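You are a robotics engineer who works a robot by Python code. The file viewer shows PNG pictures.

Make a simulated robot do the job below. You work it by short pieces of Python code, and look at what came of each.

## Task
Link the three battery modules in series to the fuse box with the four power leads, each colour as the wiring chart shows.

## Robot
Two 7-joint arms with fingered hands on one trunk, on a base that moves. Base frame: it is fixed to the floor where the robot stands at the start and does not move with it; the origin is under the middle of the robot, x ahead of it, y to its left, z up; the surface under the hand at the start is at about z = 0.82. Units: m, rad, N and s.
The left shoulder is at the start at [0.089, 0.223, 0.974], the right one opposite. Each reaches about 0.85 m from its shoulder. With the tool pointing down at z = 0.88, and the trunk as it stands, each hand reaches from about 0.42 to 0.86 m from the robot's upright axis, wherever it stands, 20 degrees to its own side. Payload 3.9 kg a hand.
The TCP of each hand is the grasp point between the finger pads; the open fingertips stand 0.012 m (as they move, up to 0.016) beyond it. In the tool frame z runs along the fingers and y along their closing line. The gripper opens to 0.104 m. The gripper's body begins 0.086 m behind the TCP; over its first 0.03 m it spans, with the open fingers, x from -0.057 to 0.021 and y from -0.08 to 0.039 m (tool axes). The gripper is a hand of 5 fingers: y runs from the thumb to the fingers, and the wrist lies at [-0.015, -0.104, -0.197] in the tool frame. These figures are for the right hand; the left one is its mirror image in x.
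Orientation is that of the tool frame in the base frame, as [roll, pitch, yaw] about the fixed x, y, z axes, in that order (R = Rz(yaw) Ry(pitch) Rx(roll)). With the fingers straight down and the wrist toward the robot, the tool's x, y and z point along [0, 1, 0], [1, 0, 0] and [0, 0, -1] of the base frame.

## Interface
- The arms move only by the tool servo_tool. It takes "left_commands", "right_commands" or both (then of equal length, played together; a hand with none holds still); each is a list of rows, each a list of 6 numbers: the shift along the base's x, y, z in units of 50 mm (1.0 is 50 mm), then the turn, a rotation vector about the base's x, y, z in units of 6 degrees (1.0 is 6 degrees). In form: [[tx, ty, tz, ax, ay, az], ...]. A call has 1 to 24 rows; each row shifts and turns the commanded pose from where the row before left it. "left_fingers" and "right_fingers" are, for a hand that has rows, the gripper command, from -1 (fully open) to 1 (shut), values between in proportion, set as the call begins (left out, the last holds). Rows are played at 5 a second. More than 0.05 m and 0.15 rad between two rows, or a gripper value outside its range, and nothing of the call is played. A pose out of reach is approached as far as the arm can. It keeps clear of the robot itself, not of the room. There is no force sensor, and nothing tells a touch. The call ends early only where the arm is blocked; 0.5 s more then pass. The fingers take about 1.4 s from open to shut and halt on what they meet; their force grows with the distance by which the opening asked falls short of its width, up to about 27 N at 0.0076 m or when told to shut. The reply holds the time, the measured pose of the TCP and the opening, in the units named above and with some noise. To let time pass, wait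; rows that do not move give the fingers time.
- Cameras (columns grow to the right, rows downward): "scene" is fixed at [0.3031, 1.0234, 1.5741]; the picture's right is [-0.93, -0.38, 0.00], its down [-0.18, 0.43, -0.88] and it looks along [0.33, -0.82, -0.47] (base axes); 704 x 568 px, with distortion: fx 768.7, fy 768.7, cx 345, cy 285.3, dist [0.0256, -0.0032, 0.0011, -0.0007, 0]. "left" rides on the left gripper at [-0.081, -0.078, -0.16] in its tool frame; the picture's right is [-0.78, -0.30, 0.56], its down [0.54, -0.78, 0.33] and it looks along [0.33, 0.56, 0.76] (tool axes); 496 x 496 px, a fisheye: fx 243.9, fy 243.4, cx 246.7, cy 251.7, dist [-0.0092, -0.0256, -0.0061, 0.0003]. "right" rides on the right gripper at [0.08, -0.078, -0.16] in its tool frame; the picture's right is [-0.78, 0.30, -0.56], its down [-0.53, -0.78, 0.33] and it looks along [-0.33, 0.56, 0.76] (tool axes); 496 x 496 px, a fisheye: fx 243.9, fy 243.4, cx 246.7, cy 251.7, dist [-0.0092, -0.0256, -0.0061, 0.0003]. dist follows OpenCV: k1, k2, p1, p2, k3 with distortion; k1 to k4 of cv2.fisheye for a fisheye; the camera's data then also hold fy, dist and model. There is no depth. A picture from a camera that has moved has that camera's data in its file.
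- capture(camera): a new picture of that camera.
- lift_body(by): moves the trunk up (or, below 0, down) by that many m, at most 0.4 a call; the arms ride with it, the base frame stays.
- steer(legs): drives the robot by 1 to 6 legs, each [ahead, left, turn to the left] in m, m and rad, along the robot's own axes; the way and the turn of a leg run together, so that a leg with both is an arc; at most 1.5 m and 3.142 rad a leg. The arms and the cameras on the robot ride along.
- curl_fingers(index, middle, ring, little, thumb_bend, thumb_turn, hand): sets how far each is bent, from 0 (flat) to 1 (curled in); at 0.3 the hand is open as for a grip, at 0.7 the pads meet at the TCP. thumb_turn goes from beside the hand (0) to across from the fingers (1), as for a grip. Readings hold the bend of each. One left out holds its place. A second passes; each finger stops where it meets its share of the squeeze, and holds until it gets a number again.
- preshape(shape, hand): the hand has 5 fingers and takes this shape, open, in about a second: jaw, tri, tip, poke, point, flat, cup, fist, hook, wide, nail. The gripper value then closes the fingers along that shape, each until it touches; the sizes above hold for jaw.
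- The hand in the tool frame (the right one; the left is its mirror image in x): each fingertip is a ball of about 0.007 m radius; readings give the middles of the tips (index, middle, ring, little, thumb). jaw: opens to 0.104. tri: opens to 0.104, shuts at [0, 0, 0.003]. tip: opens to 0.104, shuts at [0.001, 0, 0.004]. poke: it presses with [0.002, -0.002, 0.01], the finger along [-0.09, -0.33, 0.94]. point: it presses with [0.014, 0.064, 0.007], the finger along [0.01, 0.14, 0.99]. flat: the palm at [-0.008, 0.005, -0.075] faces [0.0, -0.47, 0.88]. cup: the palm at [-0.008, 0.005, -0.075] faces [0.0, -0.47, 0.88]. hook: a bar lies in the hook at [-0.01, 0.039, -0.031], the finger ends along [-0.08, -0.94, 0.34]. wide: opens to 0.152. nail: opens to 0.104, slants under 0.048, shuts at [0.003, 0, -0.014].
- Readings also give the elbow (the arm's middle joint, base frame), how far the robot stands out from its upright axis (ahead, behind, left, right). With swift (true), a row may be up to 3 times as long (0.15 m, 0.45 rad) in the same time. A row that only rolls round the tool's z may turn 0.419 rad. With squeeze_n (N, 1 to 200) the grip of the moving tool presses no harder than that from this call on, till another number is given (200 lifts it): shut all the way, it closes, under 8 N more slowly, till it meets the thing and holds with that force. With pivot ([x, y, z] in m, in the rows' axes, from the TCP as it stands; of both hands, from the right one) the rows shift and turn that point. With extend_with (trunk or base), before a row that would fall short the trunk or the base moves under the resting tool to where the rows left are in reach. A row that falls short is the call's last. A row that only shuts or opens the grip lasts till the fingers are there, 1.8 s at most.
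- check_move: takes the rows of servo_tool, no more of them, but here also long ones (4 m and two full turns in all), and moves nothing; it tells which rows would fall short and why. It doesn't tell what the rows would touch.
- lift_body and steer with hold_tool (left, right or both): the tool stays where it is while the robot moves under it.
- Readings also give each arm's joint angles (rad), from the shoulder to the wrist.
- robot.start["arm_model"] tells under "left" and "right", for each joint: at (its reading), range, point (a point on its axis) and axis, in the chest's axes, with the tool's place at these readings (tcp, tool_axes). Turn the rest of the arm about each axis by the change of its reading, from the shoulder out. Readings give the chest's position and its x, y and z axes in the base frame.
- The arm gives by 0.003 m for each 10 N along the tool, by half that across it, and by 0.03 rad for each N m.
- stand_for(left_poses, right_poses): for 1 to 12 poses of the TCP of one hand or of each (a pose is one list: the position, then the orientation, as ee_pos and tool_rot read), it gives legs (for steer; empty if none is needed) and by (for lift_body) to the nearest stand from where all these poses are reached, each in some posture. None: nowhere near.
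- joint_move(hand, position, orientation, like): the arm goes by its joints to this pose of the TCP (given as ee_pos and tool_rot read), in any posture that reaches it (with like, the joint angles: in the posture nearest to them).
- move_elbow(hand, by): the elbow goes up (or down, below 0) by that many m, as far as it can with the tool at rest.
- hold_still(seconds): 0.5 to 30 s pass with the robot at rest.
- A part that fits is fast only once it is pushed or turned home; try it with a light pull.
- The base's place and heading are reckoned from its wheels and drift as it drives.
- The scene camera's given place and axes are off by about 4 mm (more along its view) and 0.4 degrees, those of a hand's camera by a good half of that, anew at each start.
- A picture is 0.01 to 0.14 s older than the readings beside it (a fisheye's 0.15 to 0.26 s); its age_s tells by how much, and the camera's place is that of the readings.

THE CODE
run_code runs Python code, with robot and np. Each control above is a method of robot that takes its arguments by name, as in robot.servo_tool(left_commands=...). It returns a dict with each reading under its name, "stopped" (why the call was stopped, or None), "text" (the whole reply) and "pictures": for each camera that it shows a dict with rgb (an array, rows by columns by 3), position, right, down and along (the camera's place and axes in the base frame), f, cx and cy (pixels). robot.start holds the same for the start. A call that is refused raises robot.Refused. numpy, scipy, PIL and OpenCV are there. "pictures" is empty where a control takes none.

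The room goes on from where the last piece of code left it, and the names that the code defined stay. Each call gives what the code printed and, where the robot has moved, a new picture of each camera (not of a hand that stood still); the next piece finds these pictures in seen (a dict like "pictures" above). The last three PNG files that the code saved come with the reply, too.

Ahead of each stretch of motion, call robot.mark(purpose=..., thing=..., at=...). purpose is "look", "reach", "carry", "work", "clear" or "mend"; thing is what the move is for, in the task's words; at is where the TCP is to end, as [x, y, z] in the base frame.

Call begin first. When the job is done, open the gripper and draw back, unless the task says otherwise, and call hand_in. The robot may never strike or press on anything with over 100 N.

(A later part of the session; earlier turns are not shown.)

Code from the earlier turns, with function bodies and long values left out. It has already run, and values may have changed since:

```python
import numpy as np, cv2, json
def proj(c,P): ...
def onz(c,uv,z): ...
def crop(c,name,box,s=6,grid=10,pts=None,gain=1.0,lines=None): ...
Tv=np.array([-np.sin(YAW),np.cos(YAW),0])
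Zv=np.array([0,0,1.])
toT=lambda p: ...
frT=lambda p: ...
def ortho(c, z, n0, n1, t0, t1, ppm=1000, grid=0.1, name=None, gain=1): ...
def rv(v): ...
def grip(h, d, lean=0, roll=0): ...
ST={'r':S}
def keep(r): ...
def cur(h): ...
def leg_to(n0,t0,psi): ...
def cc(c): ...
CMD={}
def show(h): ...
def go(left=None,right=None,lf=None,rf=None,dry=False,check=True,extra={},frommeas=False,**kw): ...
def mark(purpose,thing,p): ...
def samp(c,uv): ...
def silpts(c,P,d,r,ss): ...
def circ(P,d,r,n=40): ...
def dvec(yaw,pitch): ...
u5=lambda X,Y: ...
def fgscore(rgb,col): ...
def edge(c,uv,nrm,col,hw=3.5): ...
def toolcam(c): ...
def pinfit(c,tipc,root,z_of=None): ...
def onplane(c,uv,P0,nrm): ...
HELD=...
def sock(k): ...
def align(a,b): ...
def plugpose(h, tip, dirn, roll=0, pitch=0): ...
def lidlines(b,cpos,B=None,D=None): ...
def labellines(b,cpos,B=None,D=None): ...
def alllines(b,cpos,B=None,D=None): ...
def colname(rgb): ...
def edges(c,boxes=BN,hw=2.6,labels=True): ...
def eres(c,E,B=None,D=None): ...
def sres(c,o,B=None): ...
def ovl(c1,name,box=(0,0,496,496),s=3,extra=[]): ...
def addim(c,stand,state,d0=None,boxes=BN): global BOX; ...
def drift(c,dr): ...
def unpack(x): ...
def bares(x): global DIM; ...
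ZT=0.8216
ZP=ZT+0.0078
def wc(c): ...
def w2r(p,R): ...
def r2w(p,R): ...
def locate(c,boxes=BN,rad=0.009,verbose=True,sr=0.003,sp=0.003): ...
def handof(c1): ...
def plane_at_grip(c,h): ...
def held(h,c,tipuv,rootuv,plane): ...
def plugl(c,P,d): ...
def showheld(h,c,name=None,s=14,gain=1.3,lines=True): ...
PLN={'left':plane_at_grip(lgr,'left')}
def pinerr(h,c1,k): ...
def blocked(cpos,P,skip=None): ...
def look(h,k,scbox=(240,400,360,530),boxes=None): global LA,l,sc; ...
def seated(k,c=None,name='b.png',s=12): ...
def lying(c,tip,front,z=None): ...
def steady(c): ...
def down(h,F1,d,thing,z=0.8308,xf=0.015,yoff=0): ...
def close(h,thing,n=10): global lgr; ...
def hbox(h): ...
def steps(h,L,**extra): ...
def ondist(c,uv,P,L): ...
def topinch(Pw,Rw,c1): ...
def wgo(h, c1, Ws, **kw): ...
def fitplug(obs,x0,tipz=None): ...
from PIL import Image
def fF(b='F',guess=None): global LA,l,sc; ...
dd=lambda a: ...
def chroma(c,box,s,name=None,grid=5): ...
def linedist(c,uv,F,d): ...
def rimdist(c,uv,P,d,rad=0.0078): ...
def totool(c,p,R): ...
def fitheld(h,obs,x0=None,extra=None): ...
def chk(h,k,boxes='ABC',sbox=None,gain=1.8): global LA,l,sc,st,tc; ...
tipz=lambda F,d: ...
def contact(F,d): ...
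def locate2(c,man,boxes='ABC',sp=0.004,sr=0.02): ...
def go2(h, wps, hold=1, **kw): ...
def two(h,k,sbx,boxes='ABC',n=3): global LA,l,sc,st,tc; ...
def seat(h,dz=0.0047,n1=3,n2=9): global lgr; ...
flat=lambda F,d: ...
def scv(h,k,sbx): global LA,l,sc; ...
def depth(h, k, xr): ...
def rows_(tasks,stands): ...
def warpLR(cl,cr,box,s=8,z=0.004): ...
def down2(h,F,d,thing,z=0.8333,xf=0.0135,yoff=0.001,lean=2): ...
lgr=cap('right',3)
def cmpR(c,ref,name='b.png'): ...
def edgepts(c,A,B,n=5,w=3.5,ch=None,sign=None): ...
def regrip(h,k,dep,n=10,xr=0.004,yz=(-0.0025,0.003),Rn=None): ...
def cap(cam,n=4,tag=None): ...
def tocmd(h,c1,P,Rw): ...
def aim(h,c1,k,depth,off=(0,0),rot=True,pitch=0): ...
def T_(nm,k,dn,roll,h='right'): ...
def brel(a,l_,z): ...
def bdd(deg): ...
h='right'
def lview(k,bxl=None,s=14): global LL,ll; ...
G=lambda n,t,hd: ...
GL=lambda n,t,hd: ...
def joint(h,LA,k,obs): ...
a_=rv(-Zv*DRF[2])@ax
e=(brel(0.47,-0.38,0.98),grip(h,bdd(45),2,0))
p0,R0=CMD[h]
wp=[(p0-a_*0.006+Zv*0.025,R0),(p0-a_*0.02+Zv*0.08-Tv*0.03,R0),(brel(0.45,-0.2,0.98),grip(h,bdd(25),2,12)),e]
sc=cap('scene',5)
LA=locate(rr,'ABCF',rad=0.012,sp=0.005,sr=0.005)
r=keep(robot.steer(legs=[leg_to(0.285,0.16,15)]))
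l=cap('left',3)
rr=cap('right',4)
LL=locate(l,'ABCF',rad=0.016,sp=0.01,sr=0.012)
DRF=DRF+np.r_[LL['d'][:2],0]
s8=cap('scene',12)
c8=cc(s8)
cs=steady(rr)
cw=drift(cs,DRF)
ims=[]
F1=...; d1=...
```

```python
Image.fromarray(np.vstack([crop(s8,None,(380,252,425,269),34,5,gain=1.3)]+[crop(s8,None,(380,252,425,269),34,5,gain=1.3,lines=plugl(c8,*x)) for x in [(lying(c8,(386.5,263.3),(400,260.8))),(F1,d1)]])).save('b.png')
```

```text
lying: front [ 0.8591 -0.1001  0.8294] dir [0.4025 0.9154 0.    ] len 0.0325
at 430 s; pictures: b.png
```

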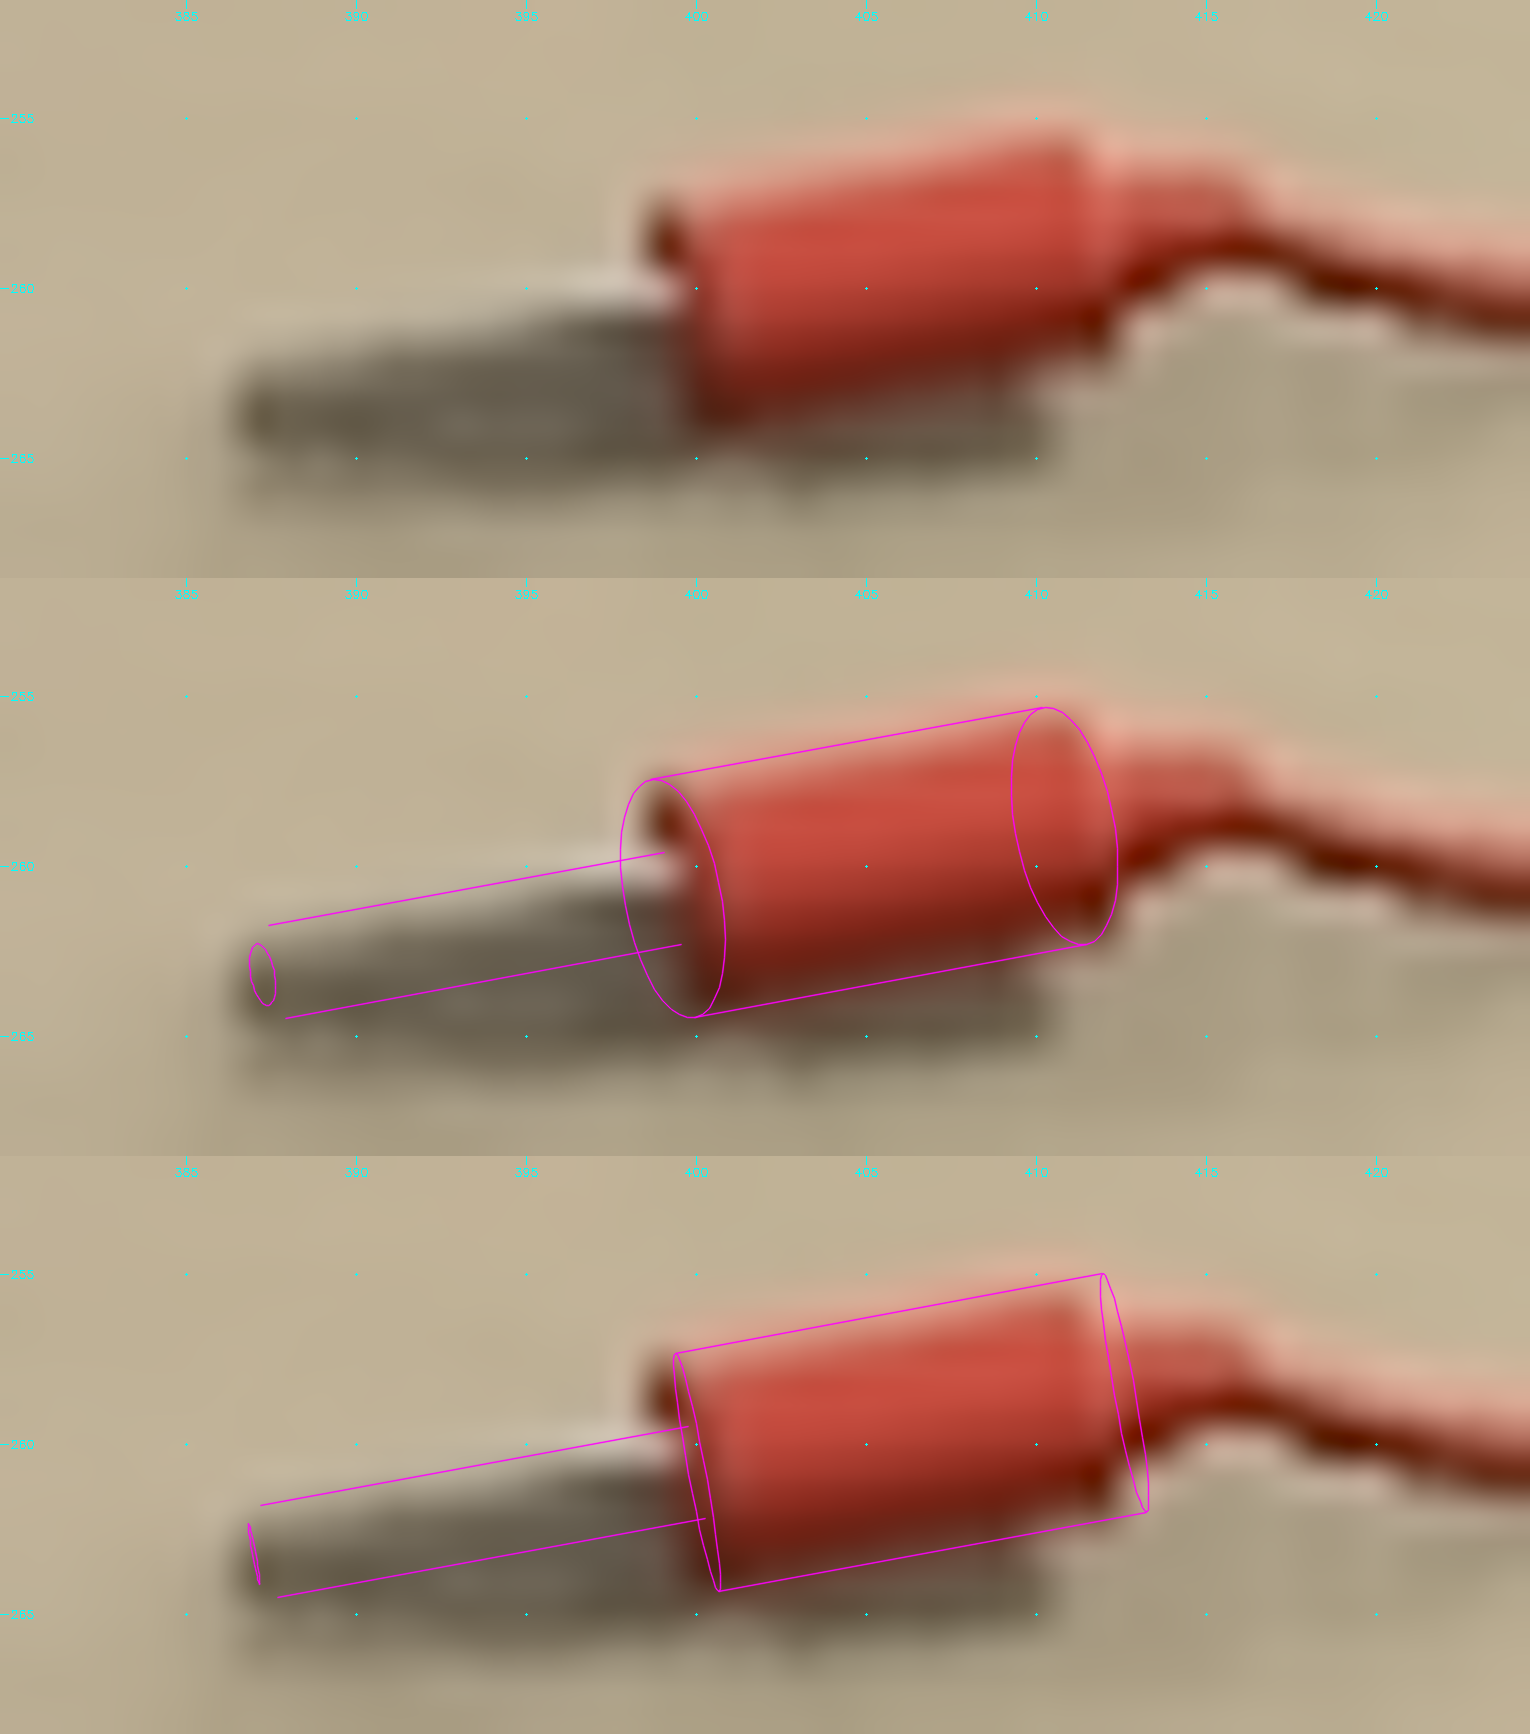

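```python
F_,d_=lying(cs,(174.7,289.8),(193,301.3),z=ZP+0.0015); d_=rv(Zv*np.radians(1))@d_; print(np.degrees(np.arctan2(toT(d_)[1],toT(d_)[0])))
Rg=grip(h,d_,-3.5,-2); pg=F_-d_*0.0135+Rg[:,1]*0.0022; pg[2]=0.8355
mark('reach','red lead plug',pg); go2(h,[(pg+Zv*0.04,Rg),(pg,Rg)],v=0.02,blend=0.01,hold=3)
rr=cap(h,4); print(toT(handof(steady(rr))[0])); crop(rr,'a.png',(180,262,275,330),12,5,gain=1.4,lines=plugl(steady(rr),F_,d_));
```

```text
lying: front [ 0.8546 -0.0984  0.8309] dir [0.5489 0.8359 0.    ] len 0.0296
57.7085327677904
t=432.9 right T=[ 0.8505 -0.1108  0.8371] w=0.033 q=[1.262, 1.0, -1.836, 1.618, 0.607, -1.192, 1.831] elb=[ 0.5835 -0.2557  1.1832] err_mm=[ 1.1 -0.1  1.6] err_deg=[ 0.03 -0.06  0.2 ]
[ 0.8501 -0.1115  0.8367]
at 433 s; pictures: scene, right, a.png
```

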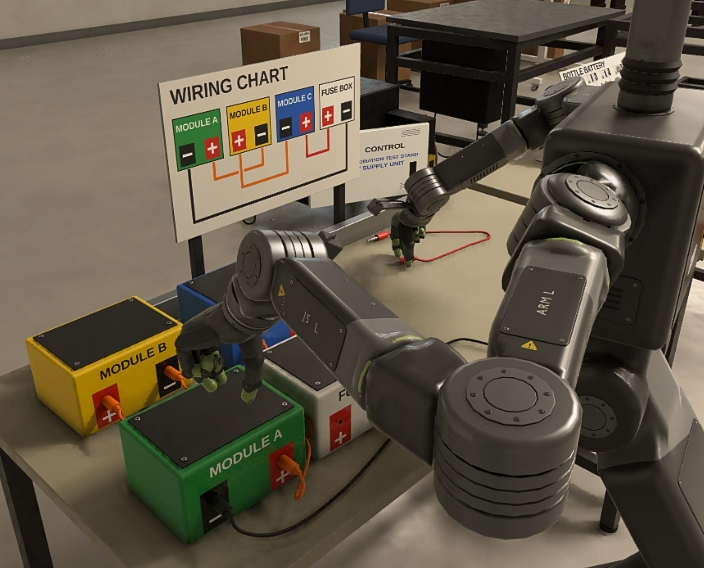

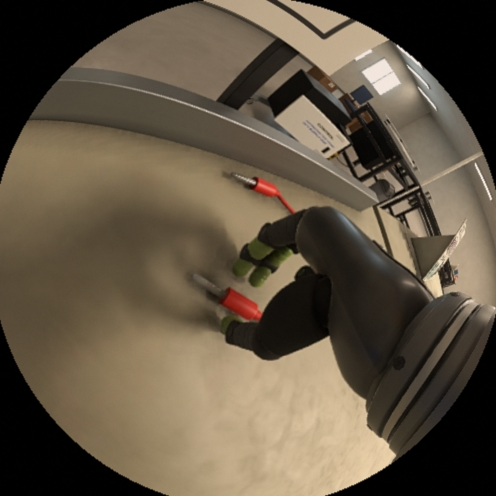

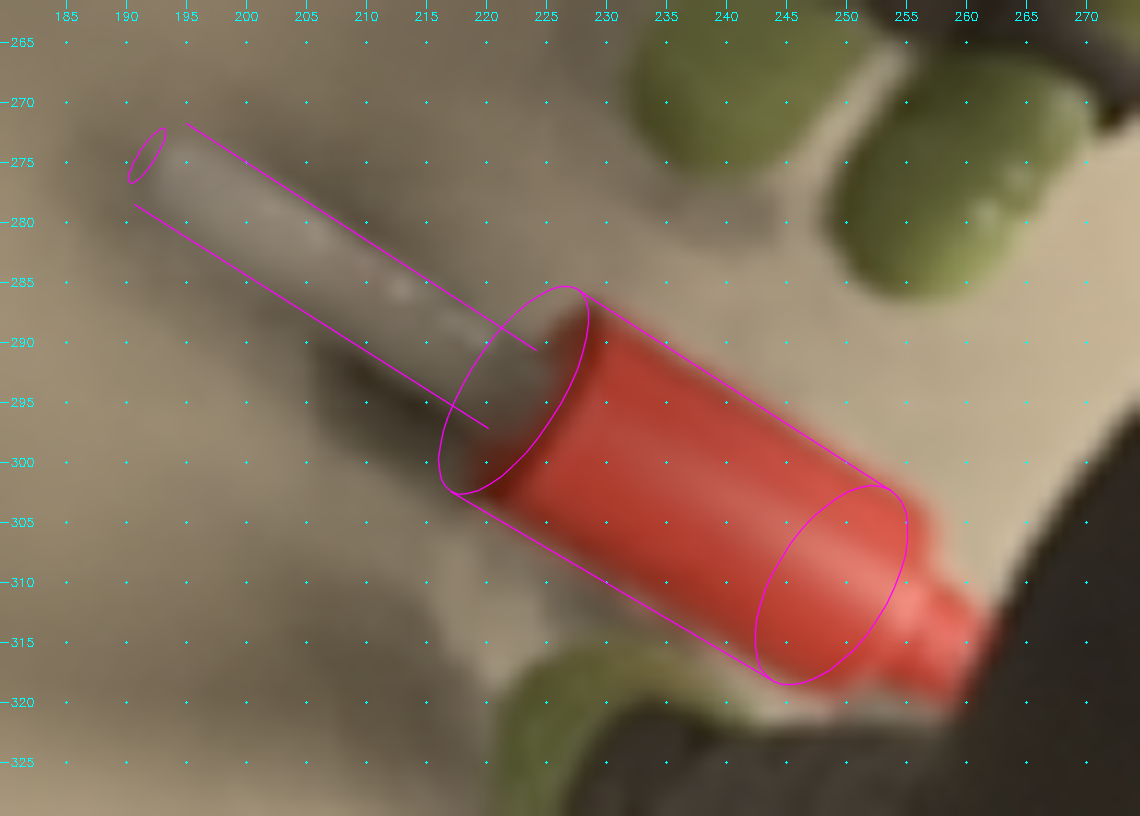

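```python
h='right'
c=cap(h,3); sc=cap('scene',3)
print(toT(handof(steady(c))[0]), toT(CMD[h][0]), ST['r']['right_fingertips'])
crop(c,'a.png',(165,245,285,345),9,5,gain=1.3)
Image.fromarray(sc['rgb'] if sc['rgb'].dtype==np.uint8 else sc['rgb'].astype(np.uint8)).resize((1408,1136)).save('b.png')
Image.fromarray(c['rgb'].astype(np.uint8)).resize((992,992)).save('c.png')
```

```text
[ 0.8501 -0.1115  0.8367] [ 0.8494 -0.1107  0.8355] [[0.0084, 0.023, 0.0044], [-0.0083, 0.0233, 0.0043], [-0.025, -0.0072, -0.0551], [-0.0356, -0.0086, -0.0609], [-0.0001, -0.0237, 0.003]]
at 433 s; pictures: a.png, b.png, c.png
```

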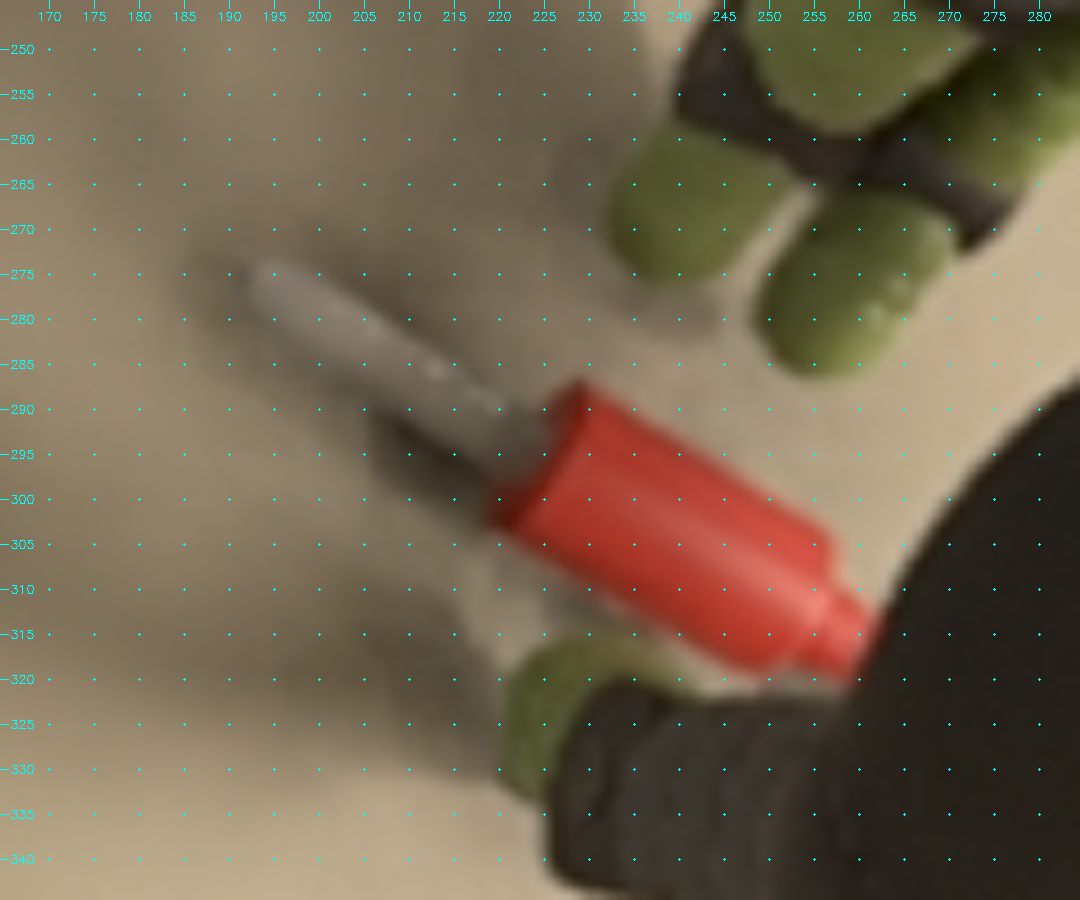

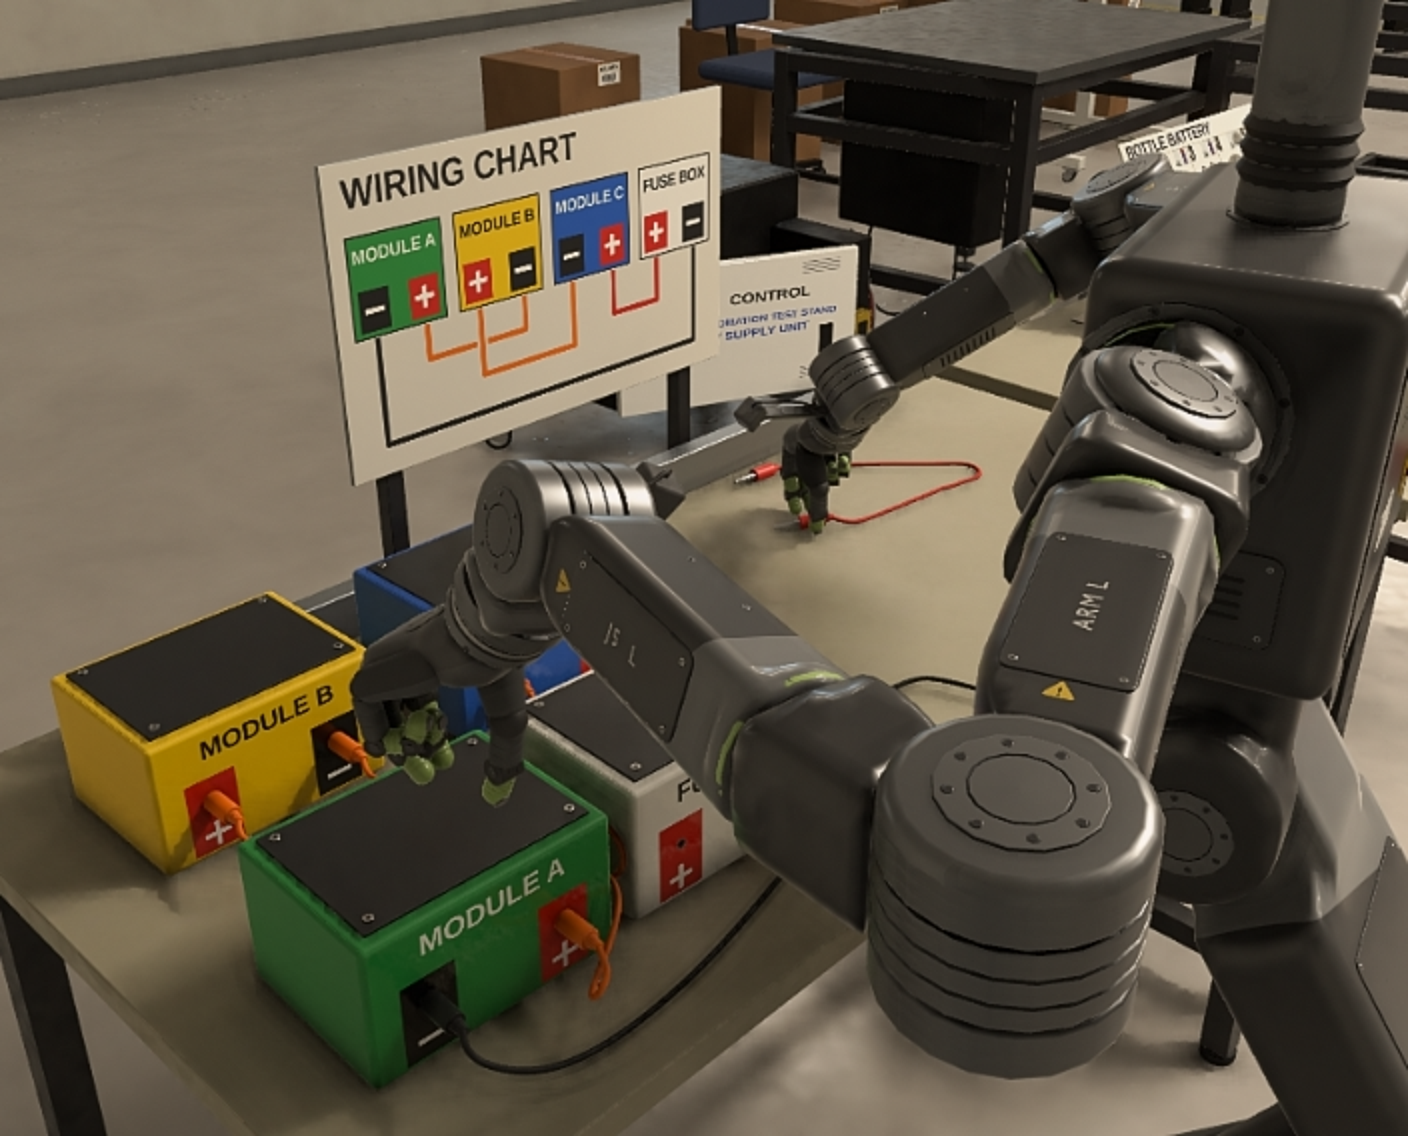

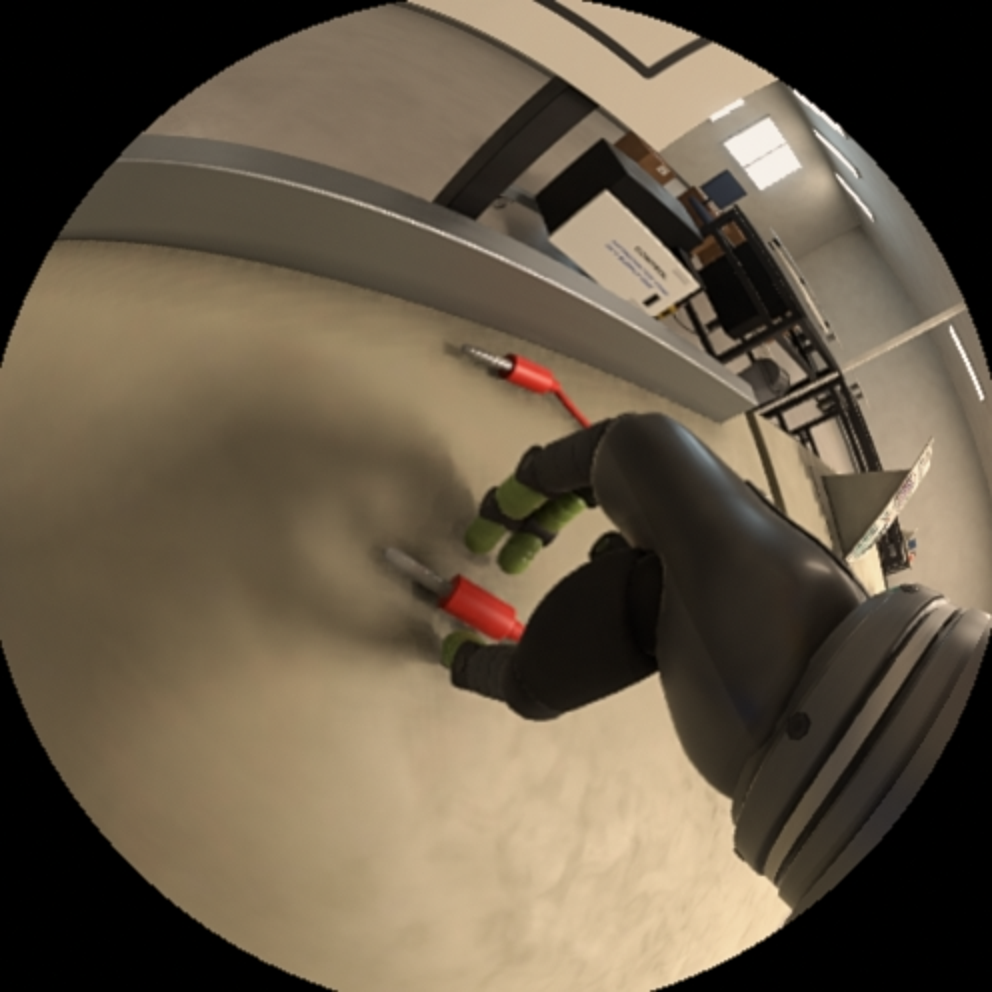

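```python
p,R=CMD[h]
pg=p-Zv*0.0028-R[:,1]*0.001
mark('reach','red lead plug',pg)
steps(h,[pg-p,Zv*0])
print(toT(cur(h)[0]))
seat(h,0.002)
crop(lgr,'a.png',(165,245,285,345),9,5,gain=1.3)
print(toT(cur(h)[0]),toT(CMD[h][0]))
```

```text
t=433.7 right T=[ 0.8481 -0.1115  0.8339] w=0.033 q=[1.255, 0.997, -1.836, 1.618, 0.6, -1.192, 1.84] elb=[ 0.5899 -0.2545  1.1833] err_mm=[-0.5 -1.3  1.2] err_deg=[ 0.19 -0.03  0.19]
[ 0.8481 -0.1115  0.8339]
closed 435.5 0.0108 [[0.0087, 0.0104, 0.0038], [-0.0091, 0.0115, 0.004], [-0.0006, -0.0177, 0.0033]]
t=436.2 right T=[ 0.8476 -0.1115  0.8336] w=0.0112 q=[1.251, 0.997, -1.834, 1.618, 0.597, -1.19, 1.841] elb=[ 0.5875 -0.2574  1.1804] err_mm=[-0.9 -1.3  2.9] err_deg=[ 0.16 -0.08  0.19]
pressed [[0.0087, 0.0104, 0.0038], [-0.0091, 0.0115, 0.004], [-0.0006, -0.0177, 0.0033]]
t=436.9 right T=[ 0.8475 -0.1098  0.8327] w=0.0092 q=[1.251, 0.998, -1.834, 1.62, 0.599, -1.192, 1.841] elb=[ 0.5875 -0.2574  1.1804] err_mm=[-1.1  0.4  2. ] err_deg=[0.17 0.05 0.13]
tight [[0.0091, 0.0092, 0.0041], [-0.0082, 0.0098, 0.0038], [-0.0002, -0.0161, 0.0035]]
[ 0.8475 -0.1098  0.8327] [ 0.8486 -0.1102  0.8307]
at 437 s; pictures: scene, right, a.png
```

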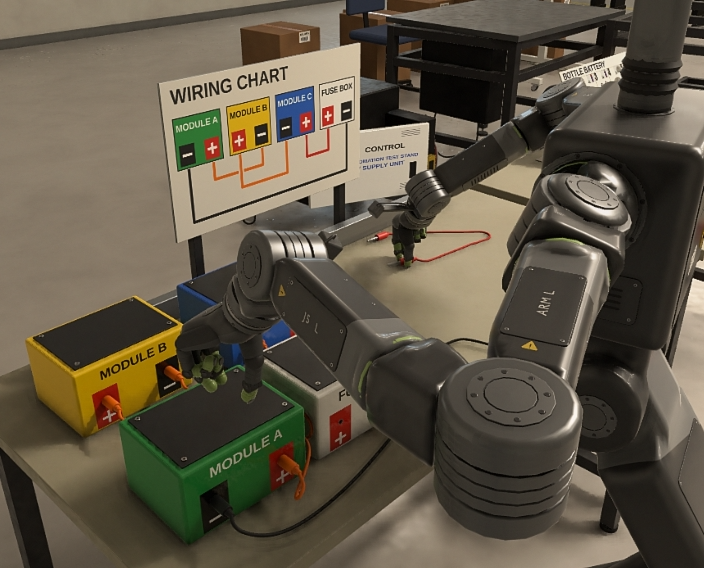

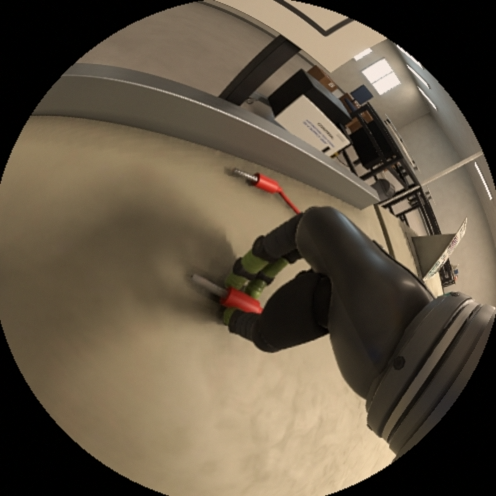

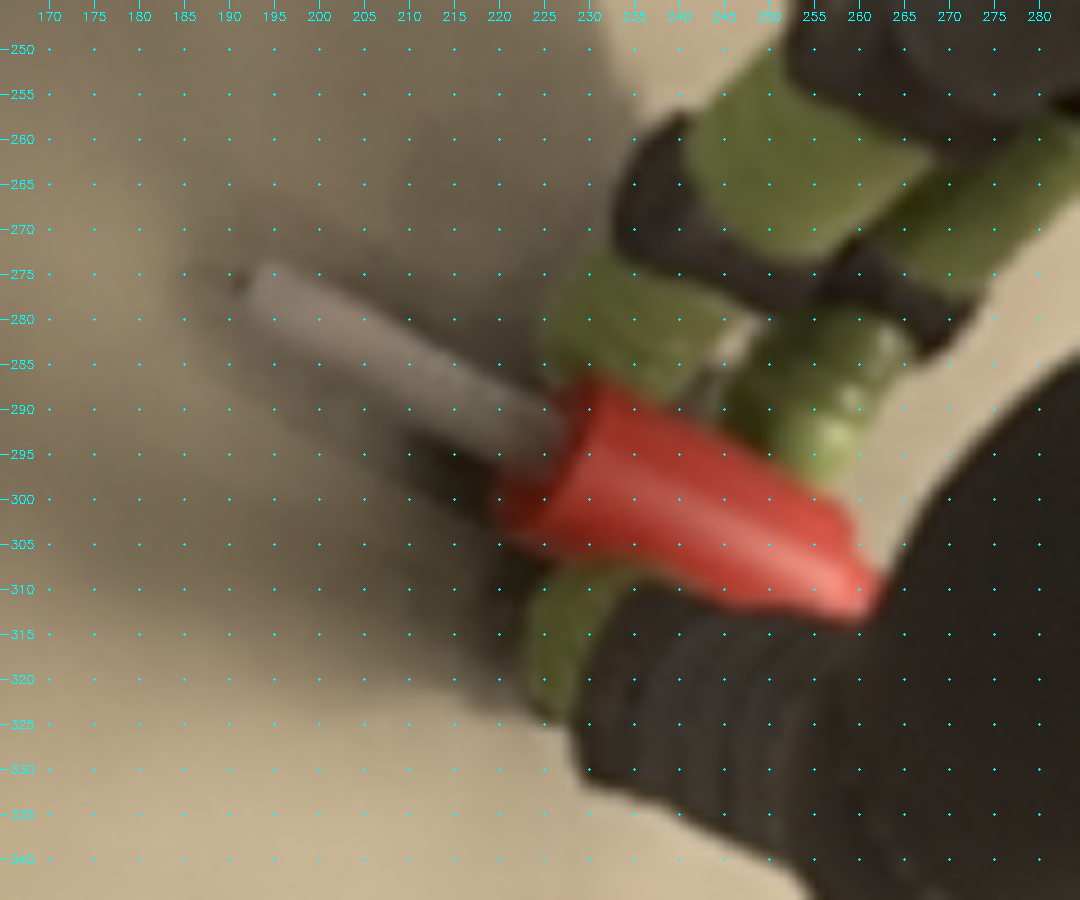

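```python
tc=toolcam(lgr); ft=np.array(ST['r'][h+'_fingertips'])[[0,1,4]]; pl=PLN[h]
e1=edgepts(lgr,(233,287.7),(255,299),5,3,ch=(1,-1,0)); e2=edgepts(lgr,(199,275),(221,287.5),5,3)
print(e1,e2)
obs=[(tc,'tip',(193,276.5),0.7),(tc,'root',(225.3,294.3),0.7)]+[(tc,'body',e,0.6) for e in e1]
H1=fitheld(h,obs,None,extra=contact)
H2=fitheld(h,obs,None,extra=lambda F,d:contact(F,d)+flat(F,d)[:1])
p,R=cur(h)
for Hx in (H1,H2):
    print(toT(p+R@Hx['F']),toT(R@Hx['d']),toT(p+R@(Hx['F']+Hx['d']*0.029)))
crop(lgr,'a.png',(180,262,275,330),12,5,gain=1.3,lines=plugl(tc,H2['F'],H2['d']))
HELD[h]=H2
k='C_R'; s_,ax=sock(k)
W1=(p+Zv*0.03,CMD[h][1])
W2=(frT([0.76,0.06,0.93]),grip(h,dd(8),0,15))
W3=plugpose(h,s_-ax*0.03+Zv*0.06,ax,35,0)
W4=plugpose(h,s_-ax*0.010,ax,35,0)
go(right=[W1,w2r(*W2),w2r(*W3),w2r(*W4)],dry=True)
```

```text
[[233.1787 287.3522]
 [238.6161 290.299 ]
 [244.1687 293.0215]
 [249.6101 295.9607]
 [254.986  299.0273]] [[198.6079 275.6901]
 [204.3925 278.3142]
 [209.9148 281.3999]
 [215.428  284.5016]
 [220.995  287.5087]]
F [12.8299 -3.6527  1.6928] d [ 0.9993 -0.0341  0.0153] pitch 0.9 tip [41.8097 -4.6415  2.1378] sd [0.9394 1.7855 3.9965] res [-0.1  0.1  0.1  0.  -0.3 -0.2  0.2  0.2 -0.  -0.  -0.1]
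F [12.4877 -3.282   2.515 ] d [ 0.9989 -0.0239  0.0401] pitch 2.3 tip [41.4561 -3.9759  3.677 ] sd [0.5978 1.2177 2.621 ] res [-0.2  0.1  0.1  0.  -0.2 -0.2  0.3  0.3 -0.  -0.2 -0.4  0.2]
[ 0.8512 -0.0971  0.8301] [ 0.5038  0.8605 -0.0753] [ 0.8658 -0.0721  0.828 ]
[ 0.8513 -0.0976  0.8293] [ 0.5121  0.8531 -0.0997] [ 0.8662 -0.0729  0.8265]
19 rows; every row is in reach
right fingertips at the last pose, as now bent (base frame): [[0.785, -0.058, 0.863], [0.77, -0.051, 0.862], [0.742, -0.067, 0.927], [0.73, -0.064, 0.931], [0.785, -0.036, 0.878]]
at 437 s; pictures: scene, a.png
```

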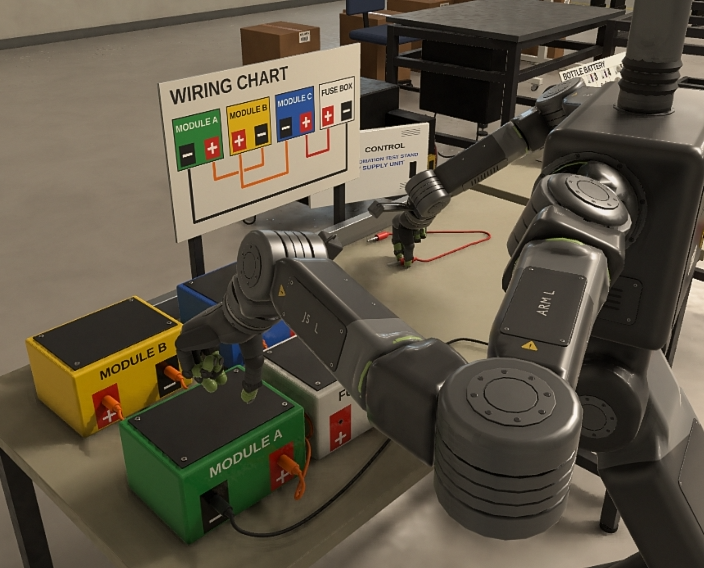

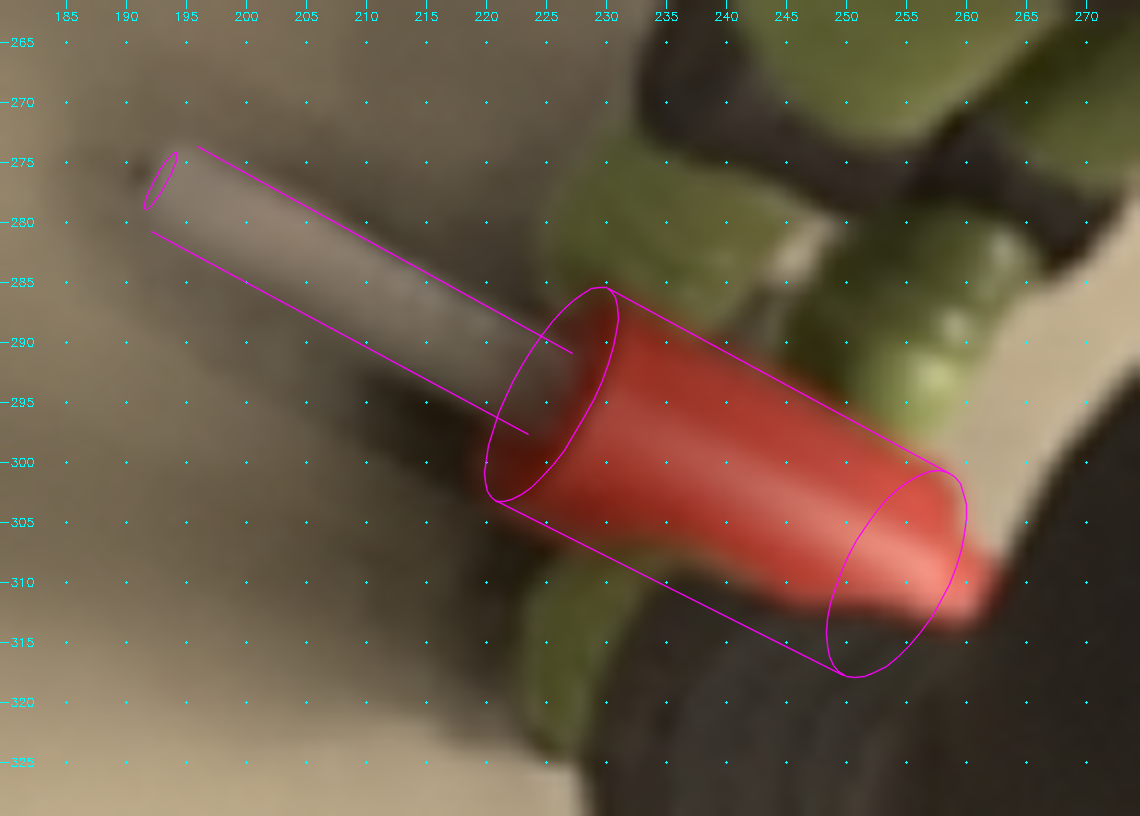

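```python
ll=cap('left',2); LL=locate(ll,'ABCF',sp=0.004,sr=0.004)
for P in [(0.76,0.06,0.93),(0.70,0.10,0.93),(0.70,0.14,0.96),(0.72,0.18,0.98),(0.72,0.22,1.0),(0.75,0.26,0.87)]:
    print(P,proj(cc(sc),frT(P)).round(),proj(LL,frT(P)).round())
crop(ll,'a.png',(300,20,496,220),5,20,gain=1.4)
print(toT(LL['position']))
```

```text
left 12 screws 181 edge pts; shift [ 1.8 -0.9  1. ] turn [-0.08 -0.    0.09] res 0.53 0.1
(0.76, 0.06, 0.93) [386. 256.] [474.  90.]
(0.7, 0.1, 0.93) [396. 273.] [485. 107.]
(0.7, 0.14, 0.96) [382. 265.] [477.  98.]
(0.72, 0.18, 0.98) [358. 259.] [462.  85.]
(0.72, 0.22, 1.0) [342. 256.] [451.  77.]
(0.75, 0.26, 0.87) [315. 323.] [434. 122.]
[0.4448 0.5348 1.2041]
at 437 s; pictures: a.png
```

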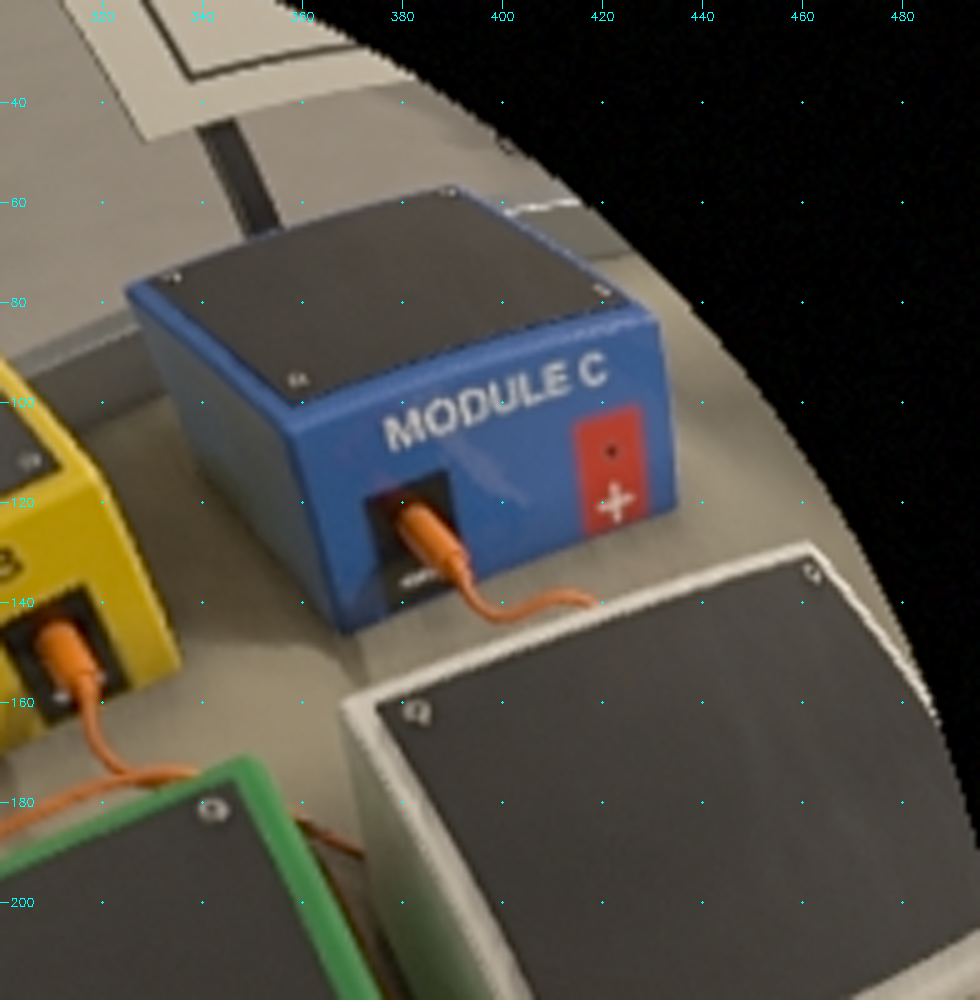

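```python
W2=w2r(frT([0.70,0.11,0.93]),grip(h,dd(5),0,22))
mark('carry','red lead plug to module C +',W2[0])
p,R=CMD[h]
go2(h,[(p+Zv*0.03,R),W2],hold=3,v=0.028,blend=0.02)
l=cap(h,3); sc=cap('scene',5); LA=locate(l,'ABCF',sp=0.004,sr=0.004); p,R=handof(LA); H=HELD[h]
tc=toolcam(l); st=totool(cc(sc),p,R); u=proj(st,H['F']); print(u)
bx=(u[0]-25,u[1]-15,u[0]+30,u[1]+15)
Image.fromarray(np.vstack([crop(sc,None,bx,20,5,gain=1.4),crop(sc,None,bx,20,5,gain=1.4,lines=plugl(st,H['F'],H['d']))])).save('b.png')
crop(l,'a.png',(180,262,275,330),12,5,gain=1.3,lines=plugl(tc,H['F'],H['d']))
print(ST['r'][h+'_fingertips'])
```

```text
t=440.2 right T=[0.6971 0.1065 0.9313] w=0.0091 q=[1.288, 0.693, -1.518, 1.93, 1.278, -1.789, 2.978] elb=[ 0.6403 -0.1747  1.1699] err_mm=[-0.5 -0.7  1.3] err_deg=[-0.27  0.21  0.01]
right 3 screws 22 edge pts; shift [ 0.9  0.7 -2.5] turn [-0.05  0.08  0.16] res 0.63 0.15
[385.5941 274.2568]
[[0.0091, 0.0092, 0.0041], [-0.0082, 0.0098, 0.0038], [-0.0248, -0.0044, -0.0644], [-0.0368, -0.0059, -0.0692], [0.0007, -0.0157, 0.0036]]
at 440 s; pictures: scene, right, b.png, a.png
```

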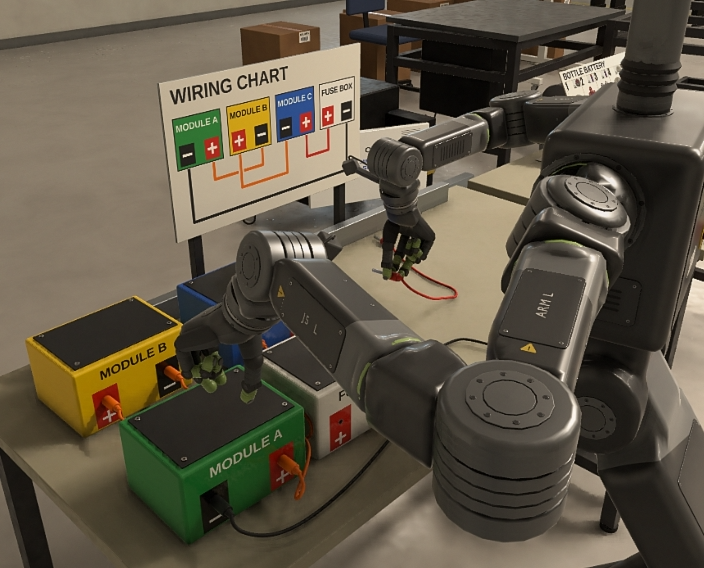

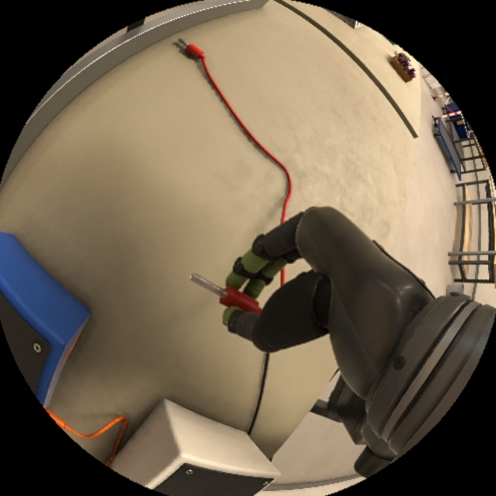

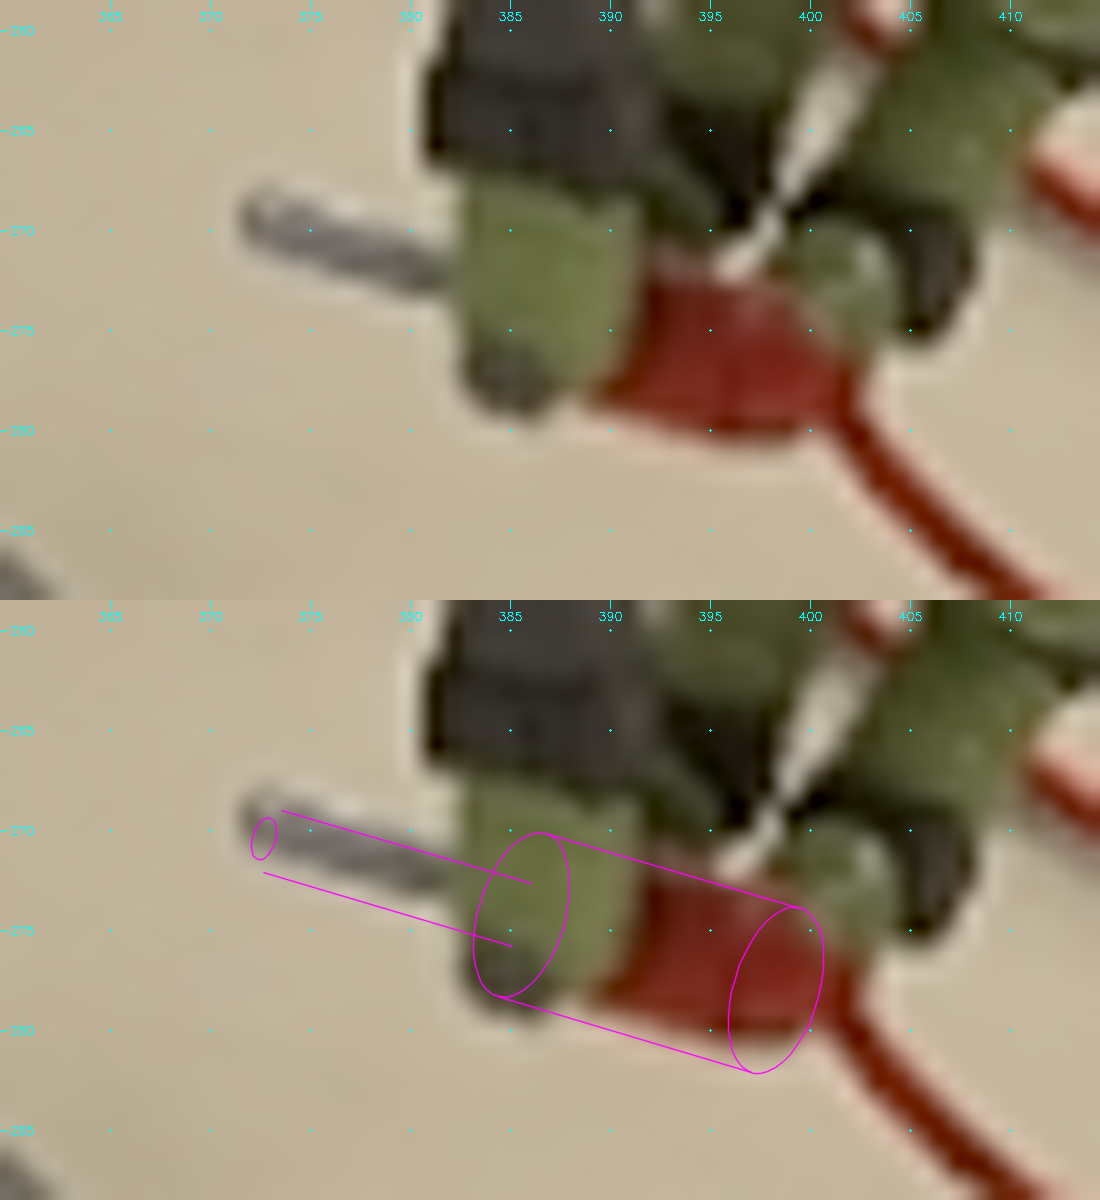

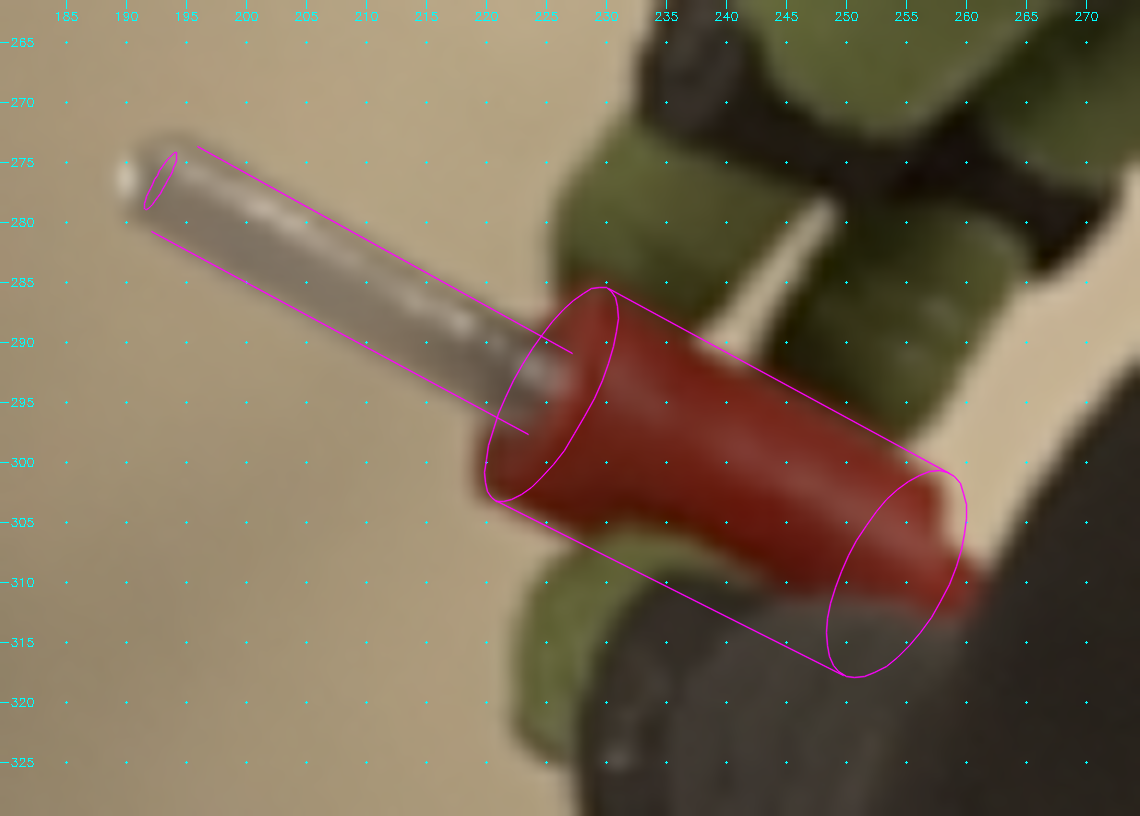

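```python
ft=np.array(ST['r'][h+'_fingertips'])[[0,1,4]]
ea=edgepts(l,(197,273.7),(219,286.5),5,2.5); eb=edgepts(l,(194,281.8),(216,293.8),5,2.5); print(ea,eb)
obs=[(tc,'tip',(190.8,275.5),0.7),(tc,'root',(224.3,293.3),0.7),(tc,'rrim',(258,303),0.7),(tc,'body',(240,291),0.6),(tc,'body',(222,304),0.6)]+[(tc,'pin',e,1.0) for e in np.r_[ea,eb]]
obs+=[(st,'tip',(372,269),1.3),(st,'body',(393,280),1.3)]
H3=fitheld(h,obs,None,extra=lambda F,d:contact(F,d)+[(d[2]-0.04)/0.03,(F[2]-0.0025)/0.0012])
HELD[h]=H=H3
crop(l,'a.png',(180,262,275,330),12,5,gain=1.3,lines=plugl(tc,H['F'],H['d']))
crop(l,'b.png',(165,25,225,75),16,5,gain=1.3)
for uv in [(178,39),(188,48),(202,55),(220,90),(250,135),(285,170),(290,190),(283,230)]: print(uv,toT(onz(LA,uv,ZT+0.004)))
```

```text
[[196.6563 274.2907]
 [201.9361 277.8692]
 [208.018  280.0691]
 [213.5666 283.1856]
 [218.7788 286.8802]] [[193.9505 281.8907]
 [199.4617 284.8702]
 [204.9828 287.8316]
 [210.3953 290.9919]
 [215.9218 293.9433]]
F [14.29   -3.5968  2.0858] d [ 0.9991 -0.0295  0.0297] pitch 1.7 tip [43.2646 -4.4521  2.9474] sd [0.4564 0.6111 1.1622] res [ 0.2  0.2 -1.   0.2  0.6 -0.1  0.1 -0.1 -0.6  0.4  0.3 -0.4 -0.  -0.  -0.1  0.1  0.2 -0.1  0.6 -0.6 -0.1  0.2 -0.3 -0.3]
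(178, 39) [ 0.9914 -0.1576  0.8256]
(188, 48) [ 0.9595 -0.1505  0.8256]
(202, 55) [ 0.9308 -0.1544  0.8256]
(220, 90) [ 0.8575 -0.115   0.8256]
(250, 135) [ 0.7765 -0.0864  0.8256]
(285, 170) [ 0.7052 -0.084   0.8256]
(290, 190) [ 0.6816 -0.0648  0.8256]
(283, 230) [ 0.657  -0.0098  0.8256]
at 440 s; pictures: a.png, b.png
```

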